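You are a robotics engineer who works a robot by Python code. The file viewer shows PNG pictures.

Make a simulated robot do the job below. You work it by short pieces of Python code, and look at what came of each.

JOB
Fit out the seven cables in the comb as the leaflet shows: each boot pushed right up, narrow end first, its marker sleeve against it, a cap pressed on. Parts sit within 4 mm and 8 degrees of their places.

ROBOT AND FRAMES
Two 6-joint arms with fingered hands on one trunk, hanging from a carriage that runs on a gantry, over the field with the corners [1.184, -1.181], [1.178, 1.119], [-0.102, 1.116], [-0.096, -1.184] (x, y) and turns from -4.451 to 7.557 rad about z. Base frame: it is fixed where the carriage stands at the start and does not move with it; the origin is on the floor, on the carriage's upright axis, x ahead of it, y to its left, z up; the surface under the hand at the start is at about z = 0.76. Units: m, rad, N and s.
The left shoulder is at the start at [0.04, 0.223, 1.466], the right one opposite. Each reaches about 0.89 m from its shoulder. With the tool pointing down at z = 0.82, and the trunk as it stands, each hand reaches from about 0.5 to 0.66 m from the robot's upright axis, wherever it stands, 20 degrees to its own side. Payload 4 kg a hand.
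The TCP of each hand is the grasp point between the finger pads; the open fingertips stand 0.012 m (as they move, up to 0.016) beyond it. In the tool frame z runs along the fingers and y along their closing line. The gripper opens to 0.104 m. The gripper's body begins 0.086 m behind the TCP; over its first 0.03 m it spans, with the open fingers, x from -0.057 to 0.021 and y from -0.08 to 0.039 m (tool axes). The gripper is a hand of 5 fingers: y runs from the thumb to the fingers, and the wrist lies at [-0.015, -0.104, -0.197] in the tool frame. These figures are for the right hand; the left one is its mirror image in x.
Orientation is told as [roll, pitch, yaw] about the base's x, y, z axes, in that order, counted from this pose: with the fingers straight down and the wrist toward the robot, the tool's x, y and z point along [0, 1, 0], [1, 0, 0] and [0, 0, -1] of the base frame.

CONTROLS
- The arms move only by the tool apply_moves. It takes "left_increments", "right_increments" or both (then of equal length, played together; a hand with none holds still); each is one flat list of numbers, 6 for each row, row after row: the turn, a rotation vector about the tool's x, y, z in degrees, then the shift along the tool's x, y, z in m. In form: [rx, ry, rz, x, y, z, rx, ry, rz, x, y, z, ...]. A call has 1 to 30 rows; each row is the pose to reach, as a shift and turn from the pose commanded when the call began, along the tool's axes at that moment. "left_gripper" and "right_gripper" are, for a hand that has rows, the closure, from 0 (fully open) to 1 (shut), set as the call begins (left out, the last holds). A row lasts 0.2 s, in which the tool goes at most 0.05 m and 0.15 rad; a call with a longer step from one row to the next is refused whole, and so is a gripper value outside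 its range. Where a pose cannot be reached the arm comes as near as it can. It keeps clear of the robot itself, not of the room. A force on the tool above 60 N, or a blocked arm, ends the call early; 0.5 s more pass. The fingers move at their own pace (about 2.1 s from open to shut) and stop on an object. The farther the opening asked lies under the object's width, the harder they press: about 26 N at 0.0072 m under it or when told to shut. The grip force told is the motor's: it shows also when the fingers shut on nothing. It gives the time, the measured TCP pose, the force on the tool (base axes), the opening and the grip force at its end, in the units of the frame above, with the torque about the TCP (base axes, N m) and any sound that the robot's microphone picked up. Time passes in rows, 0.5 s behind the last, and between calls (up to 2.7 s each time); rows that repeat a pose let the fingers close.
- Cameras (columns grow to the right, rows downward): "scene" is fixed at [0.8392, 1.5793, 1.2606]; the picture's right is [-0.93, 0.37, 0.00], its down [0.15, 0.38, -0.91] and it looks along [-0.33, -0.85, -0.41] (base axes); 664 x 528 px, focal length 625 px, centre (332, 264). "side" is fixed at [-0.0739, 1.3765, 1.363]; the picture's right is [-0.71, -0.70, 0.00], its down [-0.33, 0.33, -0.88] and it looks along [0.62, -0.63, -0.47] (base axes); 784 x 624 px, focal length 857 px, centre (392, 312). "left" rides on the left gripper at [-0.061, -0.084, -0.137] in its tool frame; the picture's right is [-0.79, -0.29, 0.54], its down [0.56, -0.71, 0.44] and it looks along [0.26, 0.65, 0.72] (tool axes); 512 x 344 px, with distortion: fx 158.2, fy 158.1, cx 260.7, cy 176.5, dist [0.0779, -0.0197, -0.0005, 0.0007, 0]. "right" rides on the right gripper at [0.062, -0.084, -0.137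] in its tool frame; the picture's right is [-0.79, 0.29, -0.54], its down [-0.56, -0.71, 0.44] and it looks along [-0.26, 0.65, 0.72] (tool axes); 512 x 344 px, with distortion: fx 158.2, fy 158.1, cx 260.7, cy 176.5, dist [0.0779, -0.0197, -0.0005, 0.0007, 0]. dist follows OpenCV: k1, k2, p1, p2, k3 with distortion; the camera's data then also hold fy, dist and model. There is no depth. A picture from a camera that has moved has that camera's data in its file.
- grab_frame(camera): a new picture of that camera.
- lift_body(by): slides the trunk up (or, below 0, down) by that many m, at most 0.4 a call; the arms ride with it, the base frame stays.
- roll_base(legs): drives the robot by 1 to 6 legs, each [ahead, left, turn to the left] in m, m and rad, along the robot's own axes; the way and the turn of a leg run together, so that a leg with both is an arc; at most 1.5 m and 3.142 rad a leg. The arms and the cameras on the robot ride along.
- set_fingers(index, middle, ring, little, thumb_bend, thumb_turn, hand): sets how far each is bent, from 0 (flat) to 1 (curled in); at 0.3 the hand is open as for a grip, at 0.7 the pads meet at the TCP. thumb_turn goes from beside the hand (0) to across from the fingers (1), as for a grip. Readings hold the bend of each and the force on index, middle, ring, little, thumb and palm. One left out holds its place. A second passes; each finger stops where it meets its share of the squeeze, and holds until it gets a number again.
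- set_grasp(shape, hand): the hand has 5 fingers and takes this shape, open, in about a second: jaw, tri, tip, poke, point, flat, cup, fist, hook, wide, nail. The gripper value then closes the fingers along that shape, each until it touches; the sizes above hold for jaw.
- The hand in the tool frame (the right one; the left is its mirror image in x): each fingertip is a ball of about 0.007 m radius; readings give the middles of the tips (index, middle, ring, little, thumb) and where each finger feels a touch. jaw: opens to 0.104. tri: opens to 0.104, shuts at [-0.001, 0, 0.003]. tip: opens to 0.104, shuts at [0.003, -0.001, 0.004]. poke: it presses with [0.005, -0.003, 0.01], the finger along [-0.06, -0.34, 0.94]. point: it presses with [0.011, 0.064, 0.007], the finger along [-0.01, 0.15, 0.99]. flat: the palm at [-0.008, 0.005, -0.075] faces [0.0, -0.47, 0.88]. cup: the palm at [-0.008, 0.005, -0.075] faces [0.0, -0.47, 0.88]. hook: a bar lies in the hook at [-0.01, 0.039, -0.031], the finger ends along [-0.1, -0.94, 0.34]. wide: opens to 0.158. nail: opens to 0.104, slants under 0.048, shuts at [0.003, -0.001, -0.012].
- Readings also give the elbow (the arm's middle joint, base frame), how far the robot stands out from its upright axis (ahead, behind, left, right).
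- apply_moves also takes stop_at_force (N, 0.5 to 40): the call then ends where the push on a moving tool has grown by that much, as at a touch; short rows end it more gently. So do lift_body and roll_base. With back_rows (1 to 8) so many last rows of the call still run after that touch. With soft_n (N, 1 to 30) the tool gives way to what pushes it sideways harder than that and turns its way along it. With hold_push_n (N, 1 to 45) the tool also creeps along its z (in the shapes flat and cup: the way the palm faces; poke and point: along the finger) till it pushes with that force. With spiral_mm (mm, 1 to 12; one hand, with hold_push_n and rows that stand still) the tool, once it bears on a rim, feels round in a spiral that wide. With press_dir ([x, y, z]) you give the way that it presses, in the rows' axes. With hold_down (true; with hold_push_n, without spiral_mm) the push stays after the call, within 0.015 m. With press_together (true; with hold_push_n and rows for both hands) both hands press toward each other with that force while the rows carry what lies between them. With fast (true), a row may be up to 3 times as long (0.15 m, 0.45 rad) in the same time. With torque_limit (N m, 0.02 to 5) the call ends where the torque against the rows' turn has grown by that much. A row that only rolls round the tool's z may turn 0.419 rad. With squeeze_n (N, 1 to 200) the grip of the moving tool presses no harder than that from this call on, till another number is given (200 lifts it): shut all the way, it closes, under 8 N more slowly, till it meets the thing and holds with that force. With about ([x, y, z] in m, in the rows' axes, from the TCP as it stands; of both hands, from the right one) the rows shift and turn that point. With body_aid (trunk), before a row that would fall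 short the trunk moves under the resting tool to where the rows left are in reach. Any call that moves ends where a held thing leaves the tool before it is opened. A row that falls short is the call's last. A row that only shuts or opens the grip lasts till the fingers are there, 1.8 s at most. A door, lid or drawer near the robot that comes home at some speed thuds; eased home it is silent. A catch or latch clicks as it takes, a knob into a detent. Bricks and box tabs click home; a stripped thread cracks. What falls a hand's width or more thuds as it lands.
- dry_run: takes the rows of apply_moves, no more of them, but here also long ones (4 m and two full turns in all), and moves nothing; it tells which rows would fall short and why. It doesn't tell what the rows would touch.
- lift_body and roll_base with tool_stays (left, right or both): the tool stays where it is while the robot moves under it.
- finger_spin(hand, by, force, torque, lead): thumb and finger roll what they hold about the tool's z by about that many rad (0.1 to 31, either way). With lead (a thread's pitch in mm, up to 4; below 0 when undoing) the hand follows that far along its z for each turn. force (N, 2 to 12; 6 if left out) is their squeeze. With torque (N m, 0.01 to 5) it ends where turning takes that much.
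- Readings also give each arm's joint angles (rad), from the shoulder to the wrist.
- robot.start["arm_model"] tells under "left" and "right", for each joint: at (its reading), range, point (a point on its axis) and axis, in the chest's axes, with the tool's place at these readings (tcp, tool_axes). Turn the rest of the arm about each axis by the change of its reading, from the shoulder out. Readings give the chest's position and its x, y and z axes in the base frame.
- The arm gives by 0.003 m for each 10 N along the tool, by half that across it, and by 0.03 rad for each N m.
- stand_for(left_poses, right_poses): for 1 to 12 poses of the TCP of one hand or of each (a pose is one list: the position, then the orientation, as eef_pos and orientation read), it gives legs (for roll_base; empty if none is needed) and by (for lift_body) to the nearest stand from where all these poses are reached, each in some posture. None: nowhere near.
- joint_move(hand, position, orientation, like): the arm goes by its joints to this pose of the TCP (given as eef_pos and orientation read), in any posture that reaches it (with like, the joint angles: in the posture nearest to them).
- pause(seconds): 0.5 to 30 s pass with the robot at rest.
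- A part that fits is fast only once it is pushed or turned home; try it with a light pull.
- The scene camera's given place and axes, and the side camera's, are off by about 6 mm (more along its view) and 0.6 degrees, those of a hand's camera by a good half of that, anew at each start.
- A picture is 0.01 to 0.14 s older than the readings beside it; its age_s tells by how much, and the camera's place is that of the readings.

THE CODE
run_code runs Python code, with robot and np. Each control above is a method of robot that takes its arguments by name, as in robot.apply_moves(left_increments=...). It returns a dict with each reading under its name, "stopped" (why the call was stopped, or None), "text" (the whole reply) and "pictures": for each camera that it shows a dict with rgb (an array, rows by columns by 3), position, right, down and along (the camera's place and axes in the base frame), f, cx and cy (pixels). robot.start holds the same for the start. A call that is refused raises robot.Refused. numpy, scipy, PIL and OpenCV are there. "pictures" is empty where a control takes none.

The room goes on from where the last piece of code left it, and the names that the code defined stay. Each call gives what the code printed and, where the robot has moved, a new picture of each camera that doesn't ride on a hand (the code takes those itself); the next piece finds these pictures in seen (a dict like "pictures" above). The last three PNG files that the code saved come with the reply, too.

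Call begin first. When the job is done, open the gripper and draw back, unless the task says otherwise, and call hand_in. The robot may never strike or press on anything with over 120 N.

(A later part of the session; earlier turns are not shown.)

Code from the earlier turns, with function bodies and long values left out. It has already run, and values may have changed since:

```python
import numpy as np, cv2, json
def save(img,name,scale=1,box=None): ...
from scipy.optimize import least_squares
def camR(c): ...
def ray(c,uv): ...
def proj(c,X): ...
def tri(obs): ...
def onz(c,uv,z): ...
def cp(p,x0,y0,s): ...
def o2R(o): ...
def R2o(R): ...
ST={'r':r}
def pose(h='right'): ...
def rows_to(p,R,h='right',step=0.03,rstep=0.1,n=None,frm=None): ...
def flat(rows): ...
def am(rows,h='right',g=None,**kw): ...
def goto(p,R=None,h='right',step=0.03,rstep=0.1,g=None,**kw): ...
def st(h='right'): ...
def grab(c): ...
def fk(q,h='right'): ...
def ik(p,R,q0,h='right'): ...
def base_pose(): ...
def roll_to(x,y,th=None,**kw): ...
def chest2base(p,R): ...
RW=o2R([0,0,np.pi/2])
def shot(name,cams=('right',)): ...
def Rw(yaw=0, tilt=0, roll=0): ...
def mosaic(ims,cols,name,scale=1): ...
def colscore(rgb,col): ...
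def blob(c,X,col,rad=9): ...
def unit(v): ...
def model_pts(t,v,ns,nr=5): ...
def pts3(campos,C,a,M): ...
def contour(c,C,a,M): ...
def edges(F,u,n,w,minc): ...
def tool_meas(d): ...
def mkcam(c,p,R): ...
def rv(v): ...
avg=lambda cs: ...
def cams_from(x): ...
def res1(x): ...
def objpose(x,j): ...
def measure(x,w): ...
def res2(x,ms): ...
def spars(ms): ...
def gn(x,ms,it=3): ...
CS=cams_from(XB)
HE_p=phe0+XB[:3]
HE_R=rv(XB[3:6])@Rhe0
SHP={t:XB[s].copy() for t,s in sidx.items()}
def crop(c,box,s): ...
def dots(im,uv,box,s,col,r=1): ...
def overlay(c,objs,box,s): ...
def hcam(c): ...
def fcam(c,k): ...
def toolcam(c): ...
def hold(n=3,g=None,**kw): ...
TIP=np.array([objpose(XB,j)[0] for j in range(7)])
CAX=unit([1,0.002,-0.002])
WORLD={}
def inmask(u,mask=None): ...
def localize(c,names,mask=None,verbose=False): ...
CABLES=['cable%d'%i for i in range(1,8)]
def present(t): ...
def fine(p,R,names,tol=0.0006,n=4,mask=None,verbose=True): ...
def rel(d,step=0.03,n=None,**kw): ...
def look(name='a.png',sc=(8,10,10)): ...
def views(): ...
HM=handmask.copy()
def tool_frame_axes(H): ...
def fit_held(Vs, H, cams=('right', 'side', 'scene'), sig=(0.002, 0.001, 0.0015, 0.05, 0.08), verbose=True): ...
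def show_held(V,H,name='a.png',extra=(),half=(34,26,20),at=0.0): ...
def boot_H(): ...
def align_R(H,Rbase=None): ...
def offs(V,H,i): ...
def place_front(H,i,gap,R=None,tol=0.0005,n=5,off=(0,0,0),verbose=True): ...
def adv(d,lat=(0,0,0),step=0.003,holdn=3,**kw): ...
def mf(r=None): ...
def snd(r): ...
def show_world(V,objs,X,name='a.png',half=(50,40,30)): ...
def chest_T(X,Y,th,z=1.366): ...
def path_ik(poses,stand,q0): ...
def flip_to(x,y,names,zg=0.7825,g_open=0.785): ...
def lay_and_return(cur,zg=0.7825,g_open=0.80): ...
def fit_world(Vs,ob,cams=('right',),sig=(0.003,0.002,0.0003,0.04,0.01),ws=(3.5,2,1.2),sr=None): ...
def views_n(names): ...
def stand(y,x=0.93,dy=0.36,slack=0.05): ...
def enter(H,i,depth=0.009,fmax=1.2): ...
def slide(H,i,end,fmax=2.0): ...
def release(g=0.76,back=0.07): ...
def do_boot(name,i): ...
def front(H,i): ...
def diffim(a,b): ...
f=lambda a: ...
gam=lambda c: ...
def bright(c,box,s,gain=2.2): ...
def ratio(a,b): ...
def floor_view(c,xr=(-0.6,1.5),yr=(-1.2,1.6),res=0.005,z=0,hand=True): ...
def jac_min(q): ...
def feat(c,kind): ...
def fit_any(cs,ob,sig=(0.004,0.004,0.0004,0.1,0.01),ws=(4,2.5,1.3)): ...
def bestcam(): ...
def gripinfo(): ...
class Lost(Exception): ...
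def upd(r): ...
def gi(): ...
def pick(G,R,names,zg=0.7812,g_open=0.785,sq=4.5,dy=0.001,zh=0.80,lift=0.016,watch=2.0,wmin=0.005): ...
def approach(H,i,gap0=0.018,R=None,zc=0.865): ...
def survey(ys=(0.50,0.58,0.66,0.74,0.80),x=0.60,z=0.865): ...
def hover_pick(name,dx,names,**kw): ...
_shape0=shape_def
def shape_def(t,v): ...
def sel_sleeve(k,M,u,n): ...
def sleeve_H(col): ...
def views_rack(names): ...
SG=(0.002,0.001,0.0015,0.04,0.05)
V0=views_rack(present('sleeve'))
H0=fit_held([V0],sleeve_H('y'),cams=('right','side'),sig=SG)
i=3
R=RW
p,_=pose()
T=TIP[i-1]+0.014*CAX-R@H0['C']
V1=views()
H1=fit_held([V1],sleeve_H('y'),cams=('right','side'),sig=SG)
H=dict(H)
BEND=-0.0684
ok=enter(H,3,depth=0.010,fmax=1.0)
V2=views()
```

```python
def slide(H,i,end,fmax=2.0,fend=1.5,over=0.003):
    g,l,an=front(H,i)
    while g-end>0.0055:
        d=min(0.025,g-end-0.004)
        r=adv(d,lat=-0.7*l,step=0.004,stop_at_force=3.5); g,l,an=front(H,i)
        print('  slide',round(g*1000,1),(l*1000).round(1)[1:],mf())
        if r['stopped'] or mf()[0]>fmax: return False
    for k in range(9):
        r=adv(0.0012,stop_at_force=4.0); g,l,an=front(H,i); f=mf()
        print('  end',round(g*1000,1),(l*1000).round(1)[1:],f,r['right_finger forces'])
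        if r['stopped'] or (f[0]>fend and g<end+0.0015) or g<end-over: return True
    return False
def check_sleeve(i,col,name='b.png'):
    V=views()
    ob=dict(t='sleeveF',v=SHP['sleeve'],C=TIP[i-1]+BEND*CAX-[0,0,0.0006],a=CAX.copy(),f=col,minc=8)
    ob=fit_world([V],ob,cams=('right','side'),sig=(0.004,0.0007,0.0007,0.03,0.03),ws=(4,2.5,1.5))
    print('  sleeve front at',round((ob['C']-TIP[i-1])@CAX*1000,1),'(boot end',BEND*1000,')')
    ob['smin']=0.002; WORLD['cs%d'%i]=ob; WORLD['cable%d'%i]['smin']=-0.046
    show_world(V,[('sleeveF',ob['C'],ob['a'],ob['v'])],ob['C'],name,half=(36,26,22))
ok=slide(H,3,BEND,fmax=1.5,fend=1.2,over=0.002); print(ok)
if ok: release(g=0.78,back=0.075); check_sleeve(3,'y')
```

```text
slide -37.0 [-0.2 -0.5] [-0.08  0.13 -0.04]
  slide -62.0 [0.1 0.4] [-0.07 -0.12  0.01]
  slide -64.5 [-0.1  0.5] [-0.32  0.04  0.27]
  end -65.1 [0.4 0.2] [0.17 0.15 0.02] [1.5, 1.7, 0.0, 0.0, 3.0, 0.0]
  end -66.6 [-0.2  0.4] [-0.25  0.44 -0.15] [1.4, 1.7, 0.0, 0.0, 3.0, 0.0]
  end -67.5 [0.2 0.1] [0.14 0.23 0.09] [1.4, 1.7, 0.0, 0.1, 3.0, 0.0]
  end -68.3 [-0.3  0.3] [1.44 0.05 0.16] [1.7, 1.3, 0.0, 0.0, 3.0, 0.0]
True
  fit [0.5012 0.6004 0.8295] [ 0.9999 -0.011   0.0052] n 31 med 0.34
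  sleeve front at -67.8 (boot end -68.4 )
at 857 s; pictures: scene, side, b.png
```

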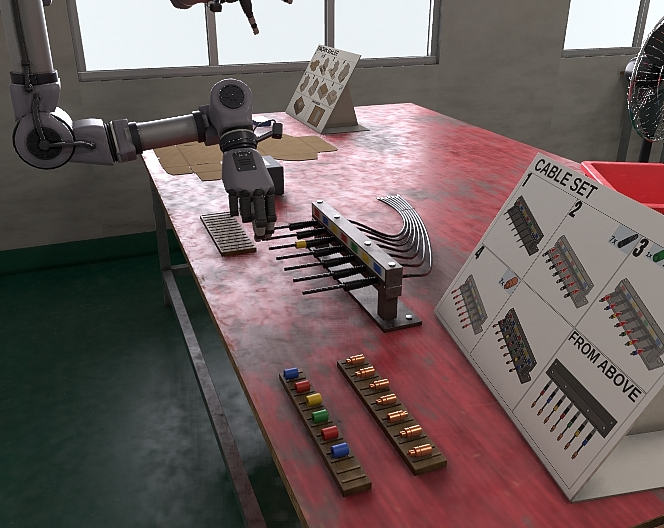

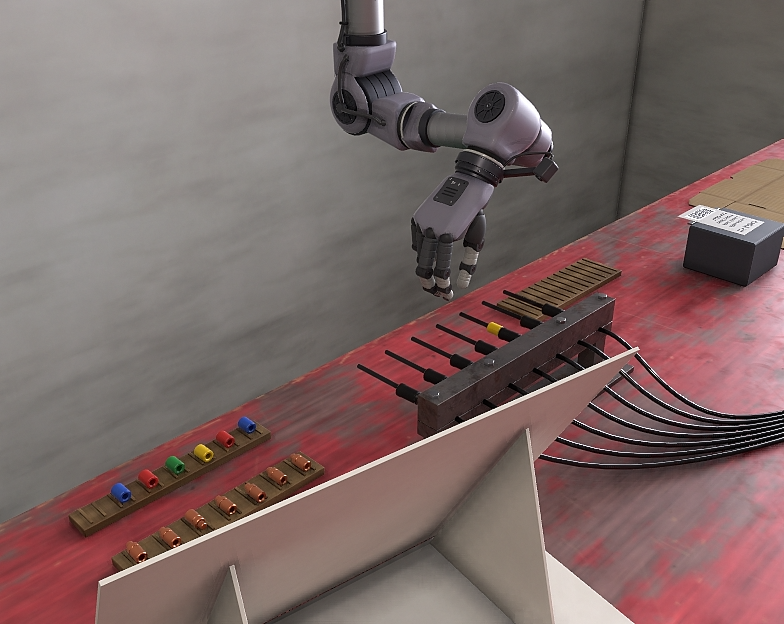

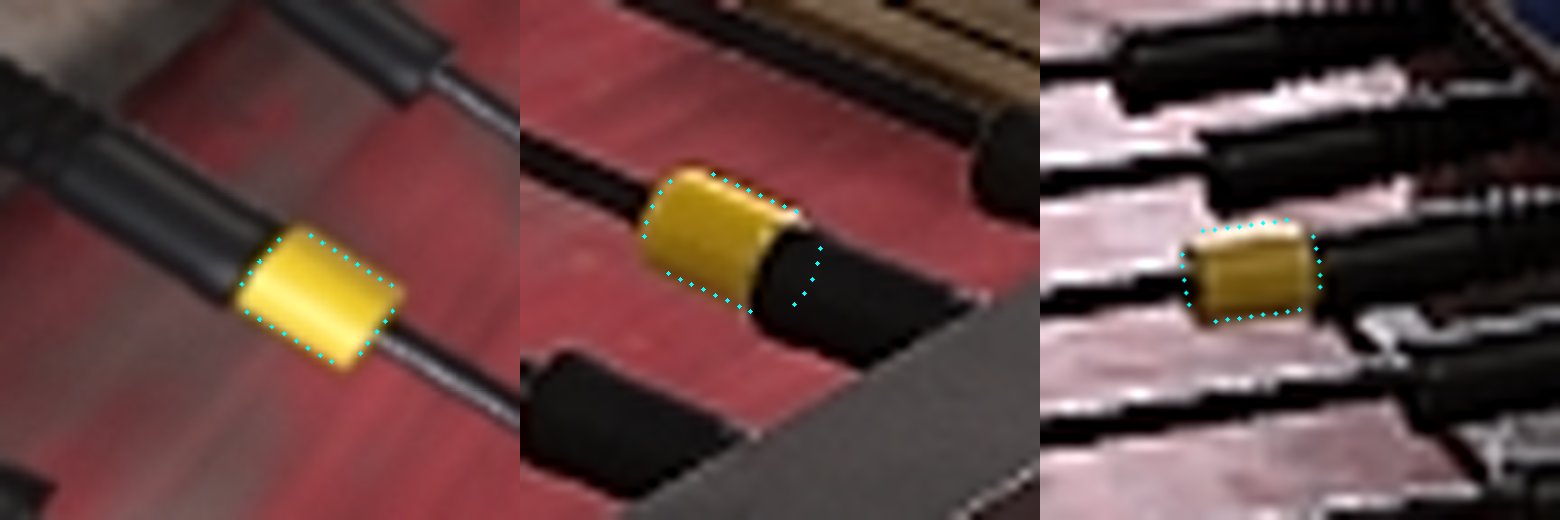

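```python
def sleeve_to_front(name,i):
    col=WORLD[name]['f']
    if not hover_pick(name,-0.0005,present('sleeve')+CABLES,g_open=0.815,sq=3.5,dy=0.0012,zg=0.7812,lift=0.012,wmin=0.002): return None
    WORLD[name]['gone']=True
    V0=views_rack(present('sleeve')+CABLES); H0=fit_held([V0],sleeve_H(col),cams=('right','side'),sig=SG); show_held(V0,H0,'a.png',half=(18,18,18),at=0.009)
    p,_=pose(); goto([p[0],p[1],0.865],RW,step=0.01); stand(TIP[i-1][1])
    T=TIP[i-1]+0.014*CAX-RW@H0['C']; goto([T[0],T[1],0.865],RW,step=0.015); goto(T,RW,step=0.01); hold(3); gripinfo()
    V1=views(); H1=fit_held([V1],sleeve_H(col),cams=('right','side'),sig=SG)
    H=dict(H0); H['C']=(H0['C']+H1['C'])/2; H['a']=unit(H0['a']+H1['a']+np.array([-1,0,0])); H['data']=[]; ST['H']=H
    place_front(H,i,0.004,R=align_R(H),verbose=False,n=5,tol=0.00045); V2=views(); print(offs(V2,H,i)); show_held(V2,H,'b.png',extra=['cable%d'%i],half=(22,20,18))
    if np.linalg.norm((H0['C']-H1['C'])[1:])>0.002: print('  estimates differ'); return None
    return H
def sleeve_on(H,i):
    if not enter(H,i,depth=0.010,fmax=1.0): return False
    if not slide(H,i,BEND,fmax=1.5,fend=1.2,over=0.002): return False
    release(g=0.78,back=0.075); check_sleeve(i,H['f']['right'],'c.png'); return True
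H=sleeve_to_front('sleeve6',2)
if H is not None: print(sleeve_on(H,2))
```

```text
hover err [ 0.4 -0.1]
  STOPPED: stopped in row 7 (right hand): the force on the tool changed by as much as was asked; the commanded pose now lies on the row's line, as far along as the tool got
  down [0.6227 1.0758 0.7825] [-0.07  0.19 -0.05] [0.0, 0.0, 0.1, 0.1, 0.1, 0.0]
  down [0.6231 1.0756 0.7822] [ 0.2  -0.47  2.13] [0.1, 0.1, 0.0, 0.0, 2.0, 0.1]
  t 870.9 w 0.0076 gf 3.5 [1.8, 2.0, 0.1, 0.0, 3.9, 0.1] [[7.2, 6.1, 4.6], [-9.9, 4.7, 5.5], None, None, [-0.6, -10.1, 3.4]] None []
  t 872.9 w 0.0076 gf 3.8 [1.7, 2.0, 0.1, 0.0, 3.9, 0.0] [[6.4, 5.7, 4.5], [-9.1, 4.4, 5.8], None, None, [0.1, -9.2, 4.3]] None []
  held C [ 8.0742 -2.4627  6.0364] a [-0.9999  0.006   0.0107] grip [-0.8236 -2.409   6.1316] n [('right', 10), ('side', 13)] med 0.2 sd [ 0.3082  0.1547  0.2584 27.0111 37.6727]
  t 881.6 w 0.0068 gf 3.8 [1.6, 1.8, 0.1, 0.0, 3.8, 0.0] [[7.1, 4.4, 4.8], [-9.1, 3.6, 5.7], None, None, [-1.0, -9.2, 3.7]] None []
  held C [ 8.068  -3.1288  6.4008] a [-1.      0.0004 -0.0031] grip [-0.8304 -3.1249  6.3731] n [('right', 10), ('side', 7)] med 0.26 sd [ 0.325   0.2533  0.343  34.1623 43.883 ]
(np.float64(0.003448252005448592), array([0.    , 0.    , 0.0004]), array([-0.    ,  0.0211,  0.2053]))
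  in 1.3 [0.7 0.4] [ 0.15  0.37 -0.18]
  in -1.8 [-0.3 -0.1] [ 0.19  0.2  -0.34]
  in -5.1 [-0.3 -0.4] [ 0.12 -0.08 -0.23]
  in -7.7 [-0.4 -0.3] [ 0.15 -0.19 -0.39]
  in -10.9 [-0.3 -0.3] [-0.01 -0.11  0.07]
  slide -35.6 [ 0.  -0.3] [0.   0.34 0.03]
  slide -60.9 [0.3 0.1] [ 0.23 -0.59  0.08]
  slide -64.3 [ 0.1 -0.1] [-0.1  -0.13  0.27]
  end -65.5 [ 0.1 -0.1] [ 0.21 -0.47  0.51] [1.5, 2.0, 0.1, 0.1, 3.9, 0.0]
  end -66.2 [0.2 0.1] [ 0.27  0.1  -0.02] [1.5, 2.0, 0.0, 0.0, 3.8, 0.0]
  end -66.9 [ 0.4 -0.5] [ 0.73 -0.54  0.28] [1.3, 2.1, 0.0, 0.1, 4.1, 0.0]
  end -68.1 [ 0.3 -0.3] [ 1.93 -0.19  0.77] [1.4, 2.2, 0.0, 0.0, 4.2, 0.0]
  fit [0.5015 0.5548 0.8296] [ 0.9999 -0.0123 -0.0017] n 33 med 0.16
  sleeve front at -67.6 (boot end -68.4 )
True
at 903 s; pictures: scene, side, a.png, b.png, c.png
```

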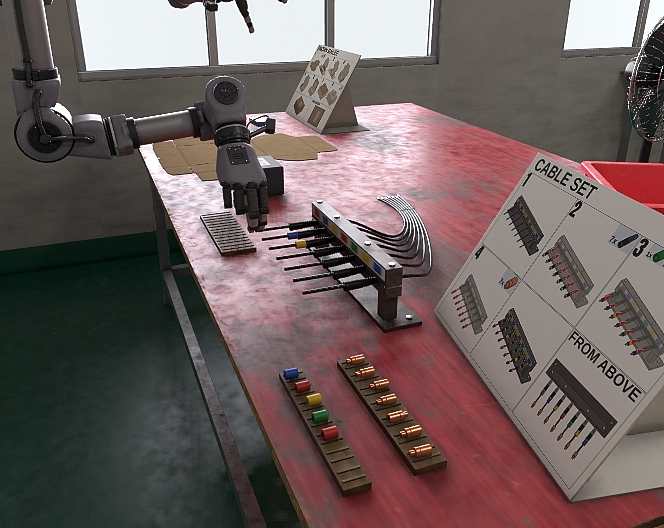

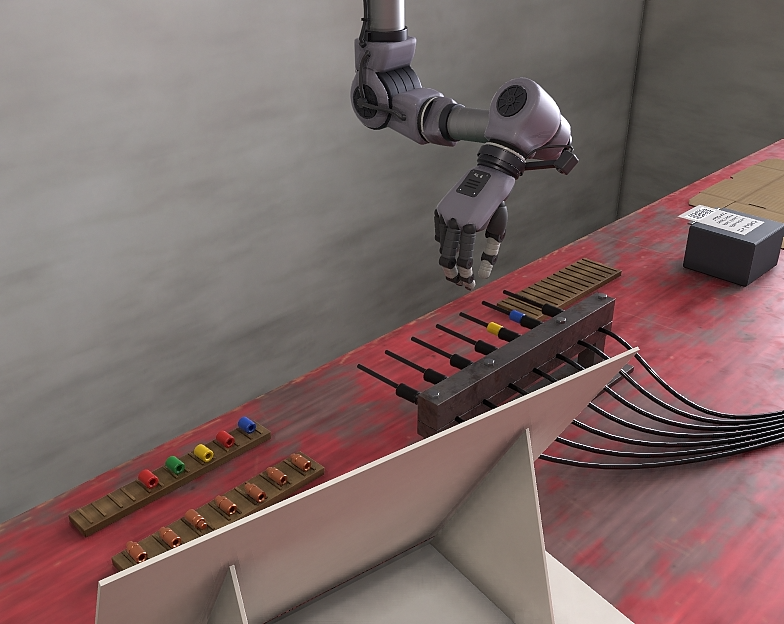

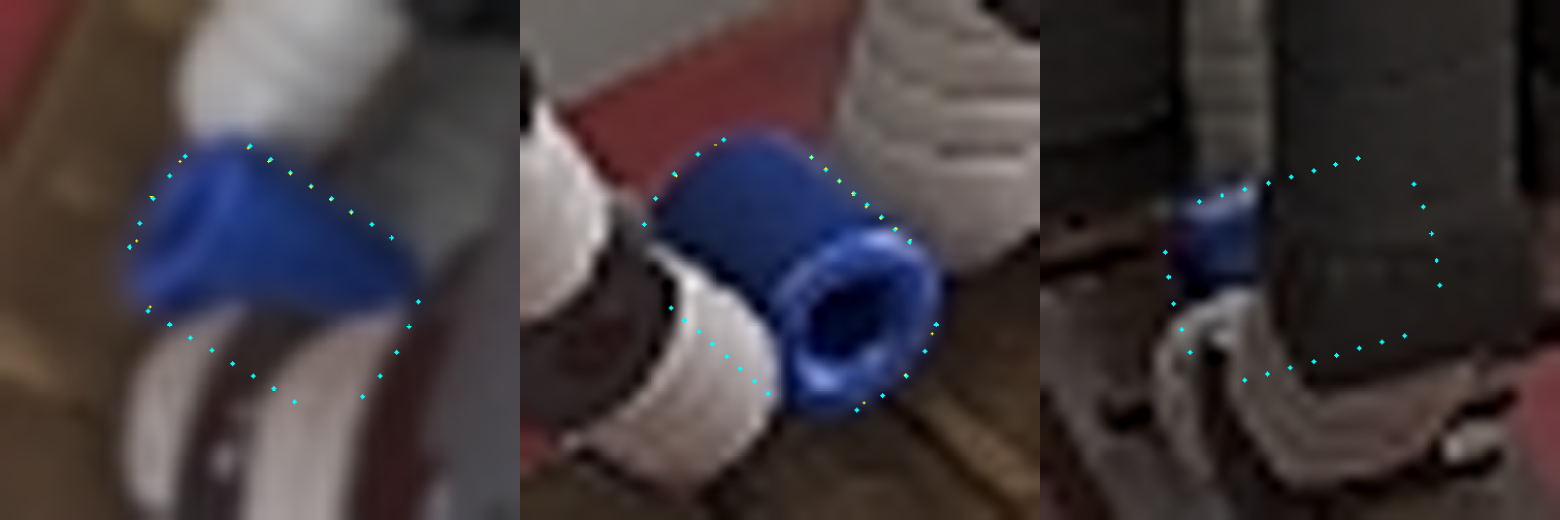

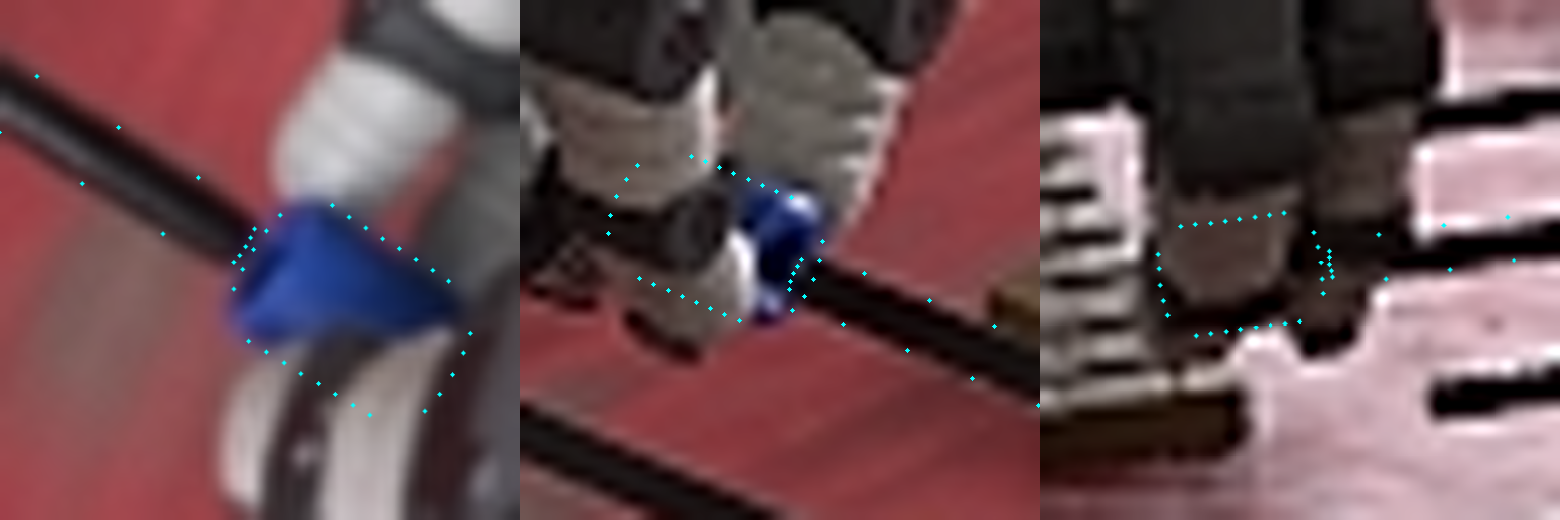

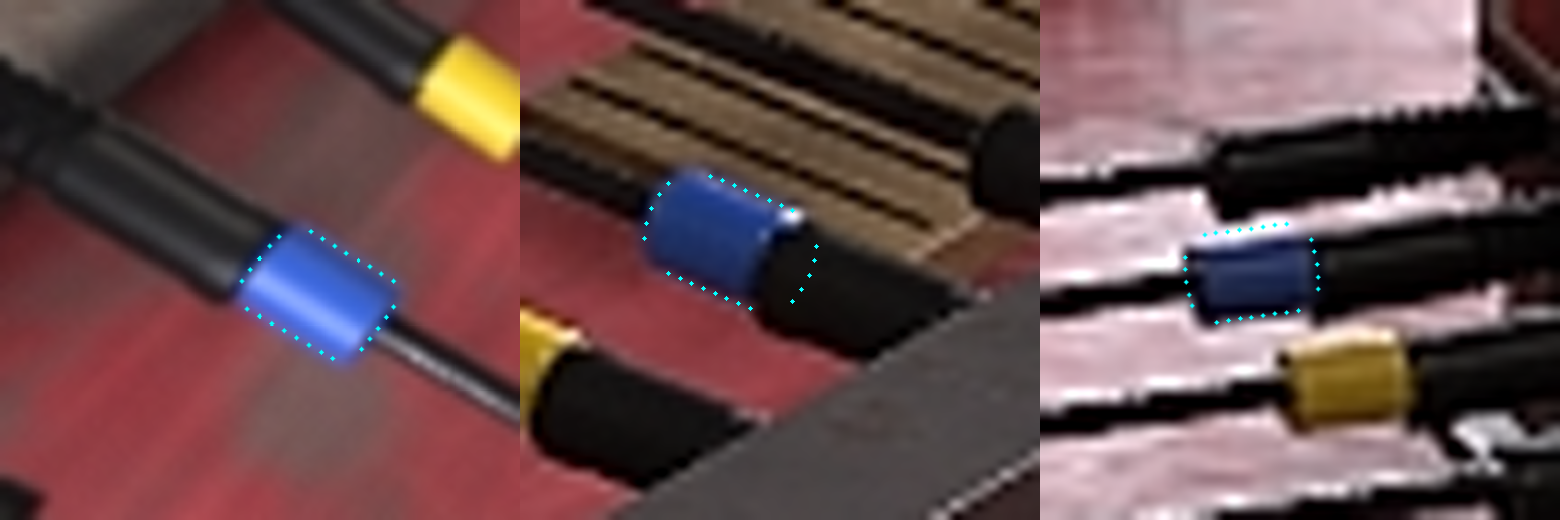

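```python
_feat1=feat
def feat(c,kind):
    key='f_'+kind
    if key not in c and kind=='r2':
        f=c['rgb'].astype(float); c[key]=(f[...,0]-1.5*f[...,1]).clip(-10,200)
    return _feat1(c,kind)
WORLD['sleeve5']['f']='r2'; WORLD['sleeve2']['f']='r2'
H=sleeve_to_front('sleeve5',1); print(H is not None)
```

```text
hover err [ 0.2 -0.2]
  STOPPED: stopped in row 7 (right hand): the force on the tool changed by as much as was asked; the commanded pose now lies on the row's line, as far along as the tool got
  down [0.6227 1.0416 0.7826] [-0.05 -0.2  -0.08] [0.0, 0.0, 0.0, 0.0, 0.4, 0.1]
  down [0.6224 1.0417 0.7824] [-0.3   0.26  1.43] [0.0, 0.0, 0.0, 0.1, 1.7, 0.0]
  t 918.4 w 0.0078 gf 3.1 [1.9, 2.4, 0.0, 0.0, 4.0, 0.0] [[7.4, 6.5, 3.4], [-8.6, 3.9, 5.1], None, None, [-0.6, -9.0, 5.6]] None []
  t 920.4 w 0.0064 gf 3.4 [1.3, 2.6, 0.0, 0.1, 3.9, 0.0] [[6.3, 5.9, 4.8], [-9.9, 3.7, 4.5], None, None, [-0.7, -9.8, 5.1]] None []
  held C [ 7.3959 -1.6495  7.169 ] a [-0.9998 -0.0171 -0.0116] grip [-1.5006 -1.8018  7.0659] n [('right', 10), ('side', 12)] med 0.41 sd [ 0.3597  0.1733  0.2772 29.6247 40.4121]
stopped in row 4 (right hand): the held thing left the tool; the commanded pose is now the measured one
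Traceback (most recent call last):
  File "code79", line 7, in sleeve_to_front
    p,_=pose(); goto([p[0],p[1],0.865],RW,step=0.01); stand(TIP[i-1][1])
                ~~~~^^^^^^^^^^^^^^^^^^^^^^^^^^^^^^^^
  File "code6", line 30, in goto
    return am(rows,h,g,**kw)
  File "code6", line 20, in am
    r=upd(robot.apply_moves(**a,**kw))
  File "code68", line 7, in upd
    print(r['stopped']); raise Lost(r['stopped'])
                         ^^^^^^^^^^^^^^^^^^^^^^^^
Lost: stopped in row 4 (right hand): the held thing left the tool; the commanded pose is now the measured one
at 922 s; pictures: scene, side, a.png
```

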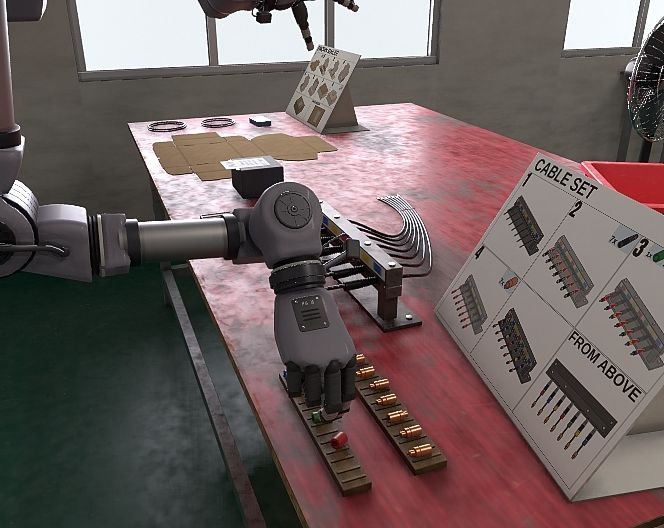

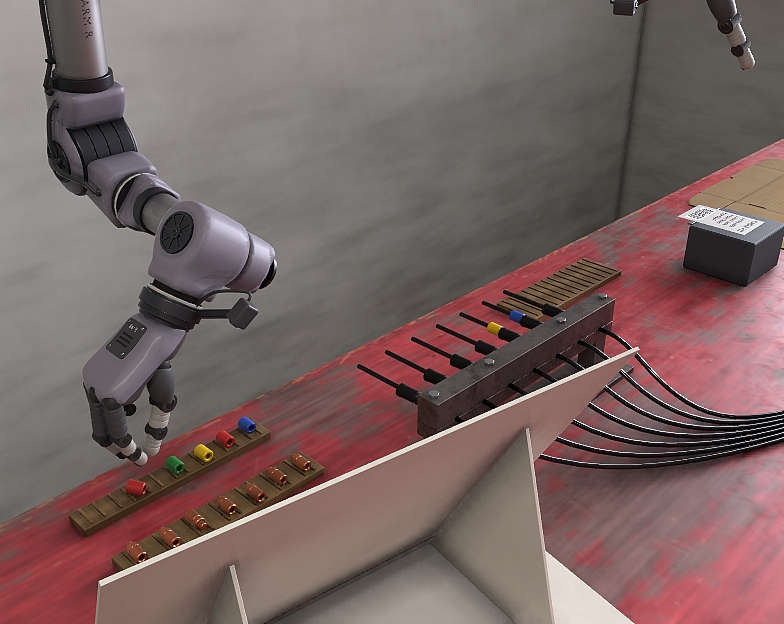

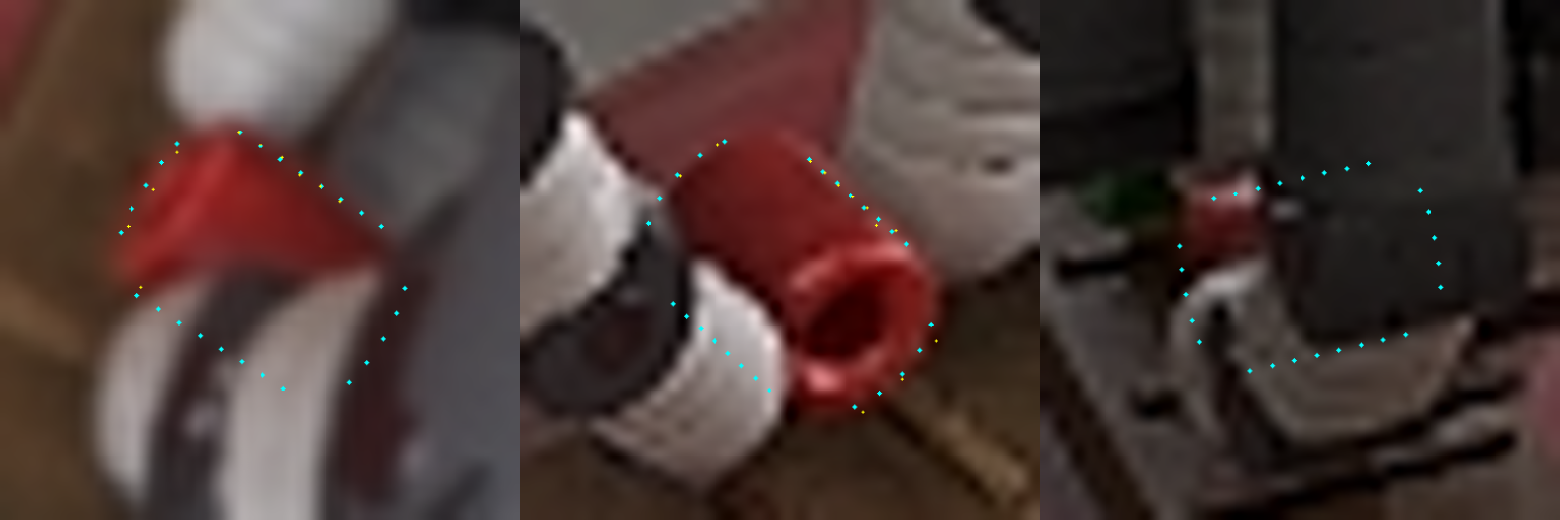

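```python
upd(robot.pause(seconds=1)); hold(3,g=0.7)
goto([0.67,1.06,0.83],RW); hold(3)
V=views_n(present('sleeve'))
C0=onz(V['side'],(137,488),0.7775); print(C0)
best=None
ob=dict(WORLD['sleeve5']); ob.pop('gone'); ob['C']=C0; ob['a']=unit([1,0.5,0]); ob['f']='r'
ob=fit_any([V['right'],V['side'],V['scene']],ob,sig=(0.004,0.004,0.001,0.3,0.1),ws=(4,3,2,1.3))
show_world(V,[('sleeve',ob['C'],ob['a'],ob['v'])],ob['C'],'a.png',half=(40,30,26)); WORLD['sleeve5']=dict(ob,gone=True)
goto([0.62,1.13,0.84],RW)
ims=[]
for sh,g in [('tri',0.86),('tip',0.86),('nail',0.76),('nail',0.86)]:
    if ST['r']['right_shape']!=sh: upd(robot.set_grasp(shape=sh,hand='right'))
    hold(1,g); r=upd(robot.pause(seconds=1.2)); ft=np.array(r['right_fingertips']); print(sh,g,r['right_gripper_width'],ft[[0,4]].ravel()*1000)
    p,R=pose(); c2=fcam(grab('side'),'side'); u=proj(c2,p)[0]; box=(u[0]-45,u[1]-60,u[0]+45,u[1]+20); im2=crop(c2,box,5); dots(im2,proj(c2,p+ft[[0,4]]@R.T),box,5,(0,255,0),3); ims.append(im2)
mosaic(ims,4,'b.png')
```

```text
[0.6176 1.0573 0.7775]
  fit [0.6187 1.0573 0.7776] [0.8053 0.5761 0.1402] n 54 med 0.35
tri 0.86 0.0158 [  7.2  13.6   3.8   0.  -15.1   2.8]
tip 0.86 0.0158 [  7.6  13.1   3.5  -0.5 -14.7   2.4]
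nail 0.76 0.0246 [  8.   19.4 -11.3   1.2 -21.  -13.1]
nail 0.86 0.0155 [  7.1  13.5 -12.2   0.3 -16.1 -13.1]
at 942 s; pictures: scene, side, a.png, b.png
```

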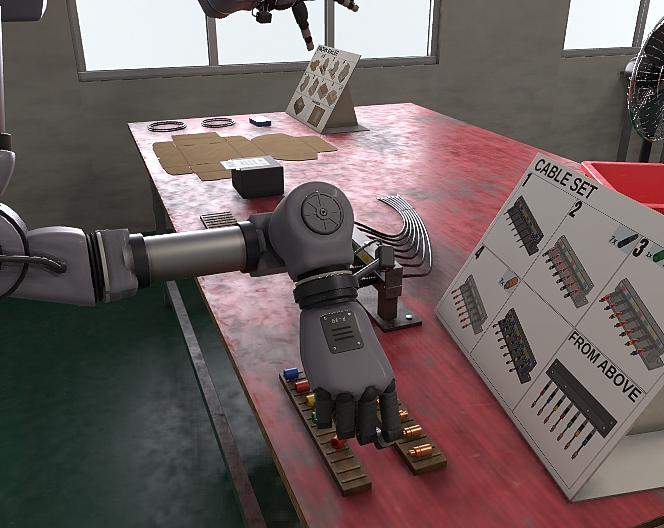

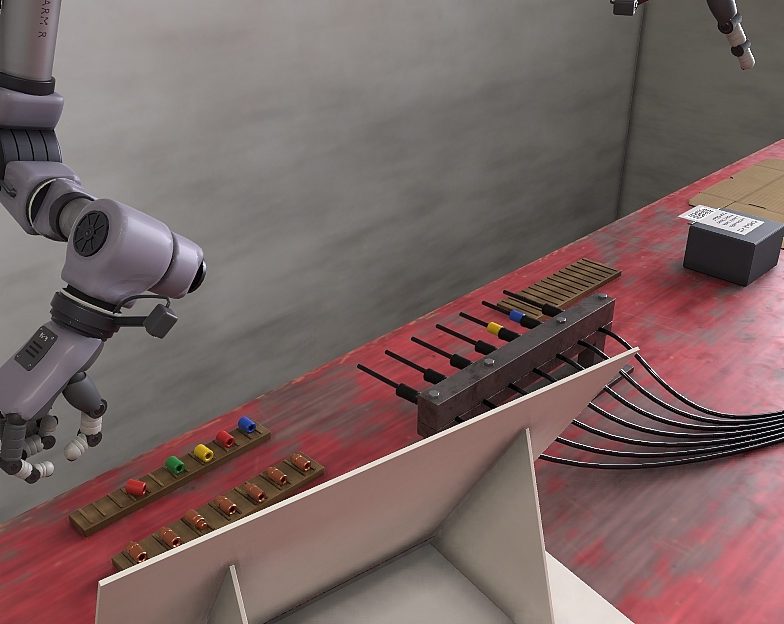

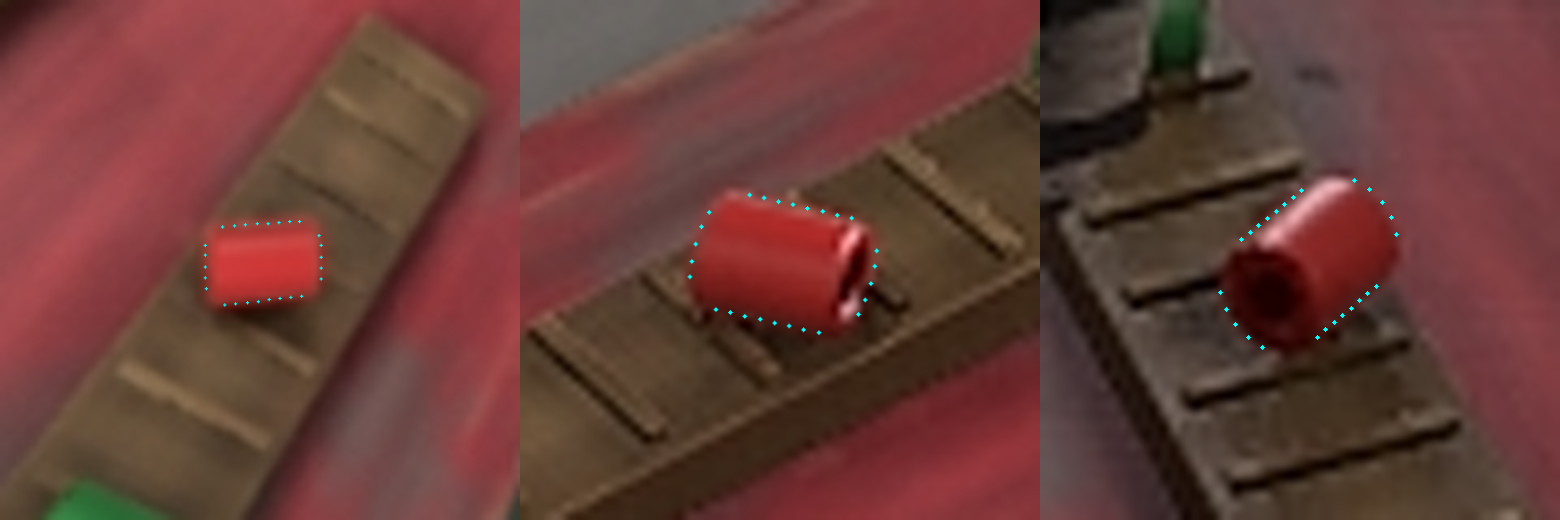

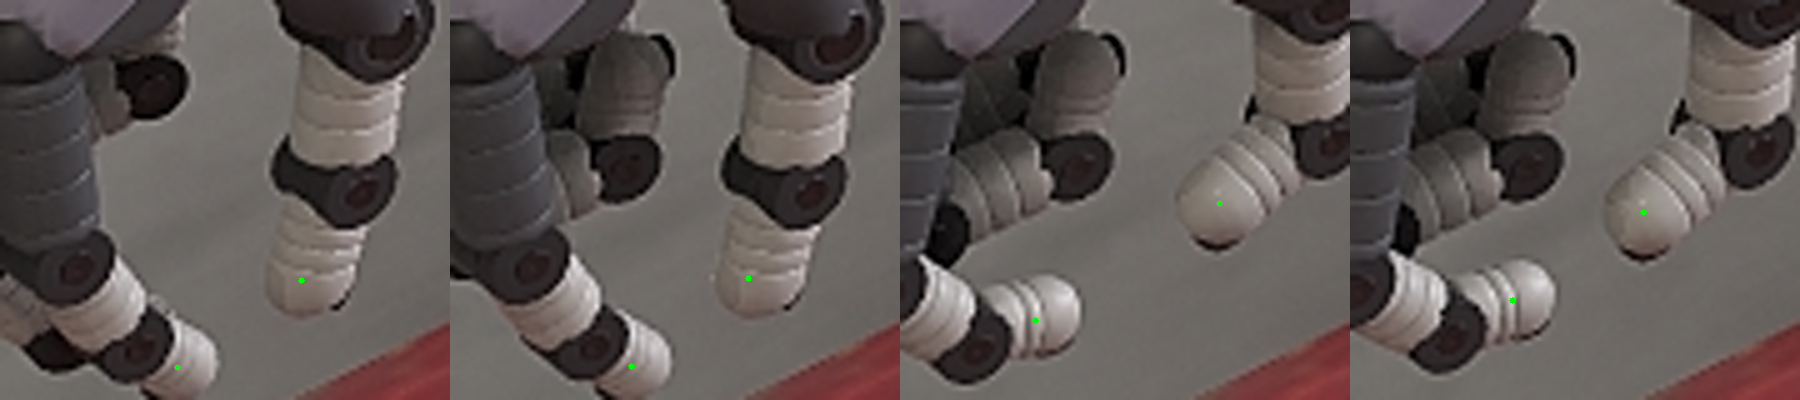

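```python
upd(robot.set_grasp(shape='tri',hand='right')); hold(4,g=0.80)
goto([0.67,1.12,0.82],RW); hold(3); Va=views_n(present('sleeve'))
goto([0.60,1.12,0.82],RW); hold(3); Vb=views_n(present('sleeve'))
def ortho(c,xr,yr,z,res=0.0002,hand=True):
    im=floor_view(c,xr,yr,res,z,hand); im=np.clip(im*1.5,0,255).astype(np.uint8)
    for y in np.arange(np.ceil(yr[0]*100)/100,yr[1],0.01):
        X_=int((y-yr[0])/res); cv2.line(im,(X_,0),(X_,10),(0,255,255),1); cv2.putText(im,'%.2f'%y,(X_-15,22),0,0.35,(0,255,255))
    for x_ in np.arange(np.ceil(xr[0]*100)/100,xr[1],0.01):
        Y_=int((x_-xr[0])/res); cv2.line(im,(0,Y_),(10,Y_),(0,255,255),1); cv2.putText(im,'%.2f'%x_,(12,Y_+4),0,0.35,(0,255,255))
    return im
mosaic([ortho(Va['right'],(0.595,0.655),(1.03,1.14),0.7702),ortho(Va['side'],(0.595,0.655),(1.03,1.14),0.7702,hand=False),ortho(Va['scene'],(0.595,0.655),(1.03,1.14),0.7702,hand=False),
        ortho(Vb['right'],(0.50,0.56),(1.03,1.14),0.7702),ortho(Va['side'],(0.50,0.56),(1.03,1.14),0.7702,hand=False),ortho(Va['scene'],(0.50,0.56),(1.03,1.14),0.7702,hand=False)],3,'a.png')
```

```text
localize: too few edges
  localize: too few edges
at 949 s; pictures: scene, side, a.png
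```

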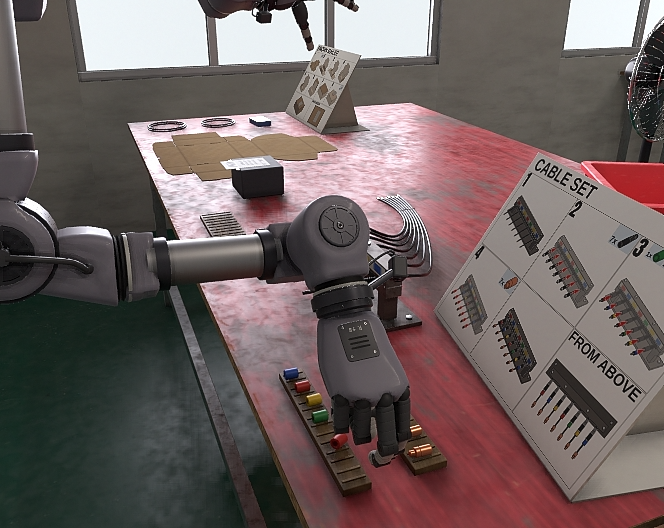

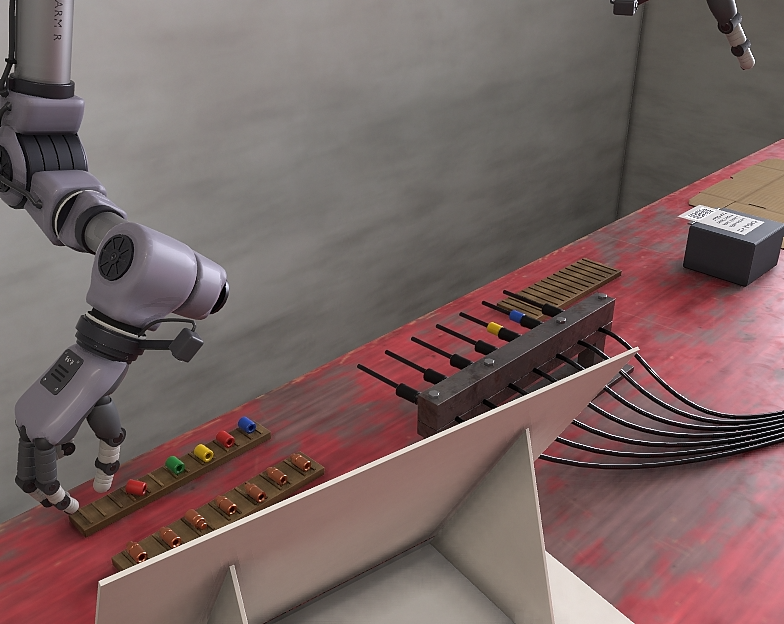

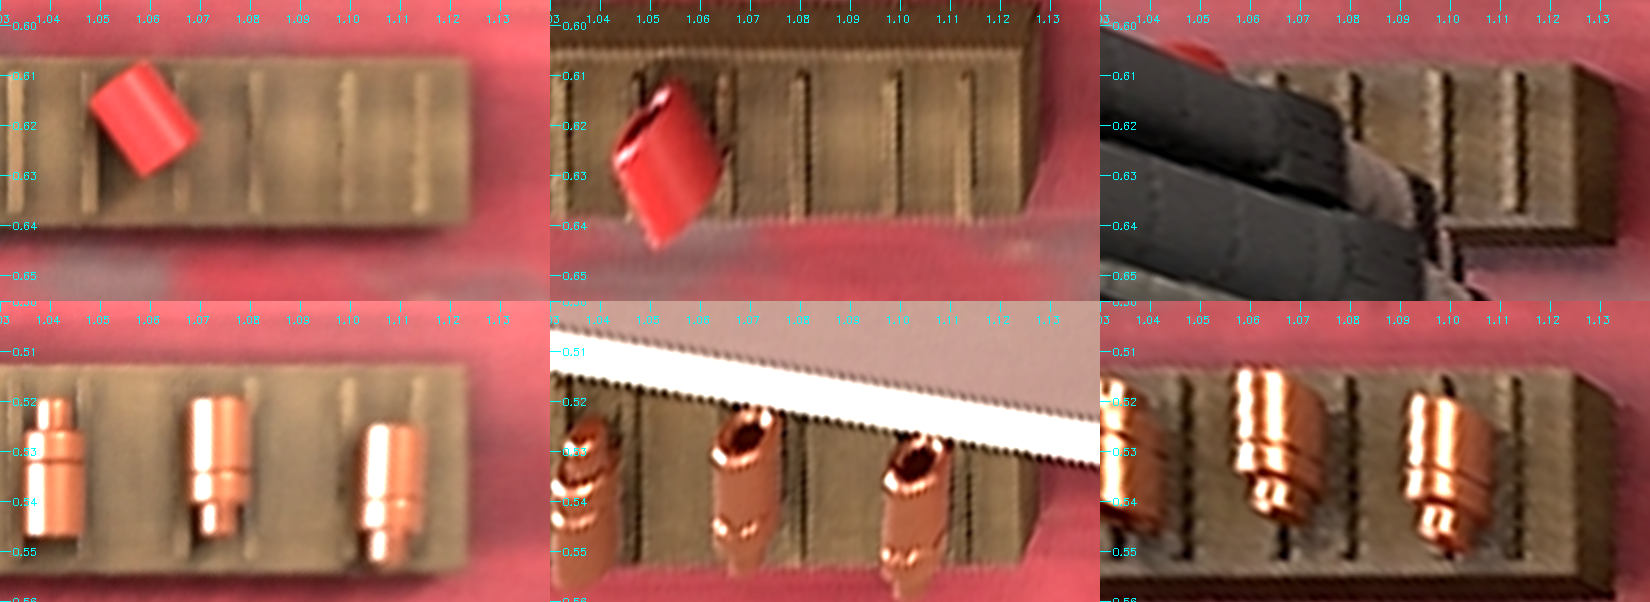

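```python
_feat2=feat
def feat(c,kind):
    key='f_'+kind
    if key not in c and kind=='cu':
        f=c['rgb'].astype(float); c[key]=np.clip(np.maximum(f[...,0]-f[...,1]-15,f[...,0]-140),0,55)
    return _feat2(c,kind)
capcams=[CS[k] for k in ('s0','s1','s2','s3','s4','s5')]+[CS['scene']]
def fit_caps(v):
    tot=[];out=[]
    for i in range(7):
        ob=dict(WORLD['cap%d'%(i+1)]); ob['v']=v; ob['f']='cu'; ob['minc']=6; ob['a']=np.array([np.sign(ob['a'][0]),0,0.]); ob['C']=ob['C']*[1,1,0]+[0,0,0.7760]
        out.append(ob)
    return out
caps=fit_caps(np.array([0.0058,0.0212,0.0036,0.0268]))
for o in caps: o['C'][0]-=0.0012*o['a'][0]
v=caps[0]['v'].copy()
for w in (2.0,1.5,1.2):
    data=[]
    for j,o in enumerate(caps):
        for c in capcams:
            if c['f']/np.linalg.norm(o['C']-c['position'])<600: continue
            M=model_pts('cap',v,6,3); u,n,ok=contour(c,o['C'],o['a'],M)
            if not ok.any(): continue
            u=np.nan_to_num(np.clip(u,0,1000)); n=np.nan_to_num(n)
            if 'dist' in c: ok&=~inmask(u)
            m,ok2,g=edges(feat(c,'cu'),u,n,w,6); ok&=ok2
            if ok.sum()>4: data.append((j,c,np.nonzero(ok)[0],m[ok],n[ok]))
    def f(z):
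        vv=np.array([z[0],v[1],v[2],z[1]]); M=model_pts('cap',vv,6,3)
        return np.concatenate([((proj(c,pts3(c['position'],np.r_[z[3+2*j:5+2*j],z[2]],caps[j]['a'],M[ix])[0])-m)*n).sum(1)/0.4 for j,c,ix,m,n in data])
    z0=np.r_[v[0],v[3],caps[0]['C'][2],np.concatenate([o['C'][:2] for o in caps])]
    s=least_squares(f,z0,loss='cauchy',x_scale=1e-3); z=s.x; v=np.array([z[0],v[1],v[2],z[1]])
    for j,o in enumerate(caps): o['C']=np.r_[z[3+2*j:5+2*j],z[2]]; o['v']=v
    print(v*1000,z[2],np.median(np.abs(s.fun)))
for j,o in enumerate(caps): print(o['C']); WORLD['cap%d'%(j+1)]=o
SHP['cap']=v
ob=[('cap',o['C'],o['a'],v) for o in caps]
mosaic([overlay(CS['s2'],ob,(10,125,190,235),5),overlay(CS['side'],ob,(170,440,330,540),5)],2,'a.png')
```

```text
[ 5.0855 21.2     3.6    25.2335] 0.7765327125000494 0.7271342525058871
[ 5.0662 21.2     3.6    25.0886] 0.7766480206437774 0.7098638504722767
[ 5.0415 21.2     3.6    25.0655] 0.7767890042163959 0.6405225356165991
[0.5212 0.9078 0.7768]
[0.5211 0.9407 0.7768]
[0.5154 0.9739 0.7768]
[0.5209 1.0067 0.7768]
[0.5463 1.0407 0.7768]
[0.5205 1.0726 0.7768]
[0.526  1.1059 0.7768]
at 949 s; pictures: a.png
```

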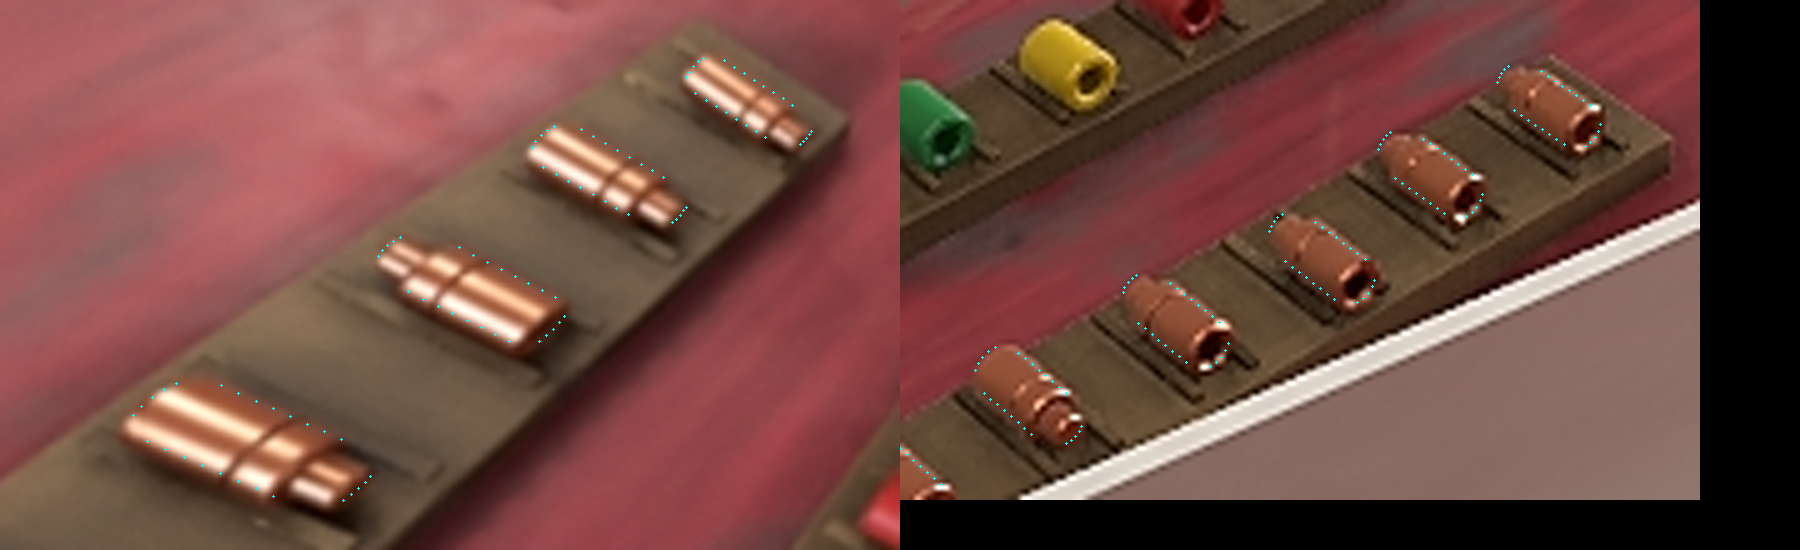

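```python
SHP['cap']=np.array([0.0058,0.0212,0.0036,0.0265])
for j in range(7):
    o=WORLD['cap%d'%(j+1)]; o['v']=SHP['cap']; o['C']=np.array([o['C'][0]-0.0007*o['a'][0],0.9075+0.03305*j,0.7755])
b=WORLD['sleeve5']; yaw=np.degrees(np.arctan2(b['a'][1],b['a'][0])); Rk=Rw(yaw); print(yaw)
G=b['C']-0.001*unit(b['a']*[1,1,0])
goto([G[0],G[1],0.84],Rk)
ok=pick(G,Rk,present('sleeve'),g_open=0.77,sq=2.5,dy=0.0005,zg=0.7815,lift=0.006,wmin=0.002,watch=1.0); print(ok); gripinfo(); look()
```

```text
35.5791422538722
  hover err [-0.3  0.1]
  STOPPED: stopped in row 7 (right hand): the force on the tool changed by as much as was asked; the commanded pose now lies on the row's line, as far along as the tool got
  down [0.6179 1.0576 0.7835] [-0.1  -0.18  1.16] [0.0, 1.0, 0.0, 0.1, 0.1, 0.0]
  down [0.6176 1.0579 0.7836] [ 0.34 -0.29  2.64] [0.1, 2.8, 0.0, 0.0, 0.0, 0.1]
  NOT DOWN
False
  t 958.0 w 0.0252 gf 0.1 [0.1, 2.8, 0.0, 0.0, 0.0, 0.1] [None, [-14.6, 16.1, 11.6], None, None, None] None []
at 958 s; pictures: scene, side, a.png
```

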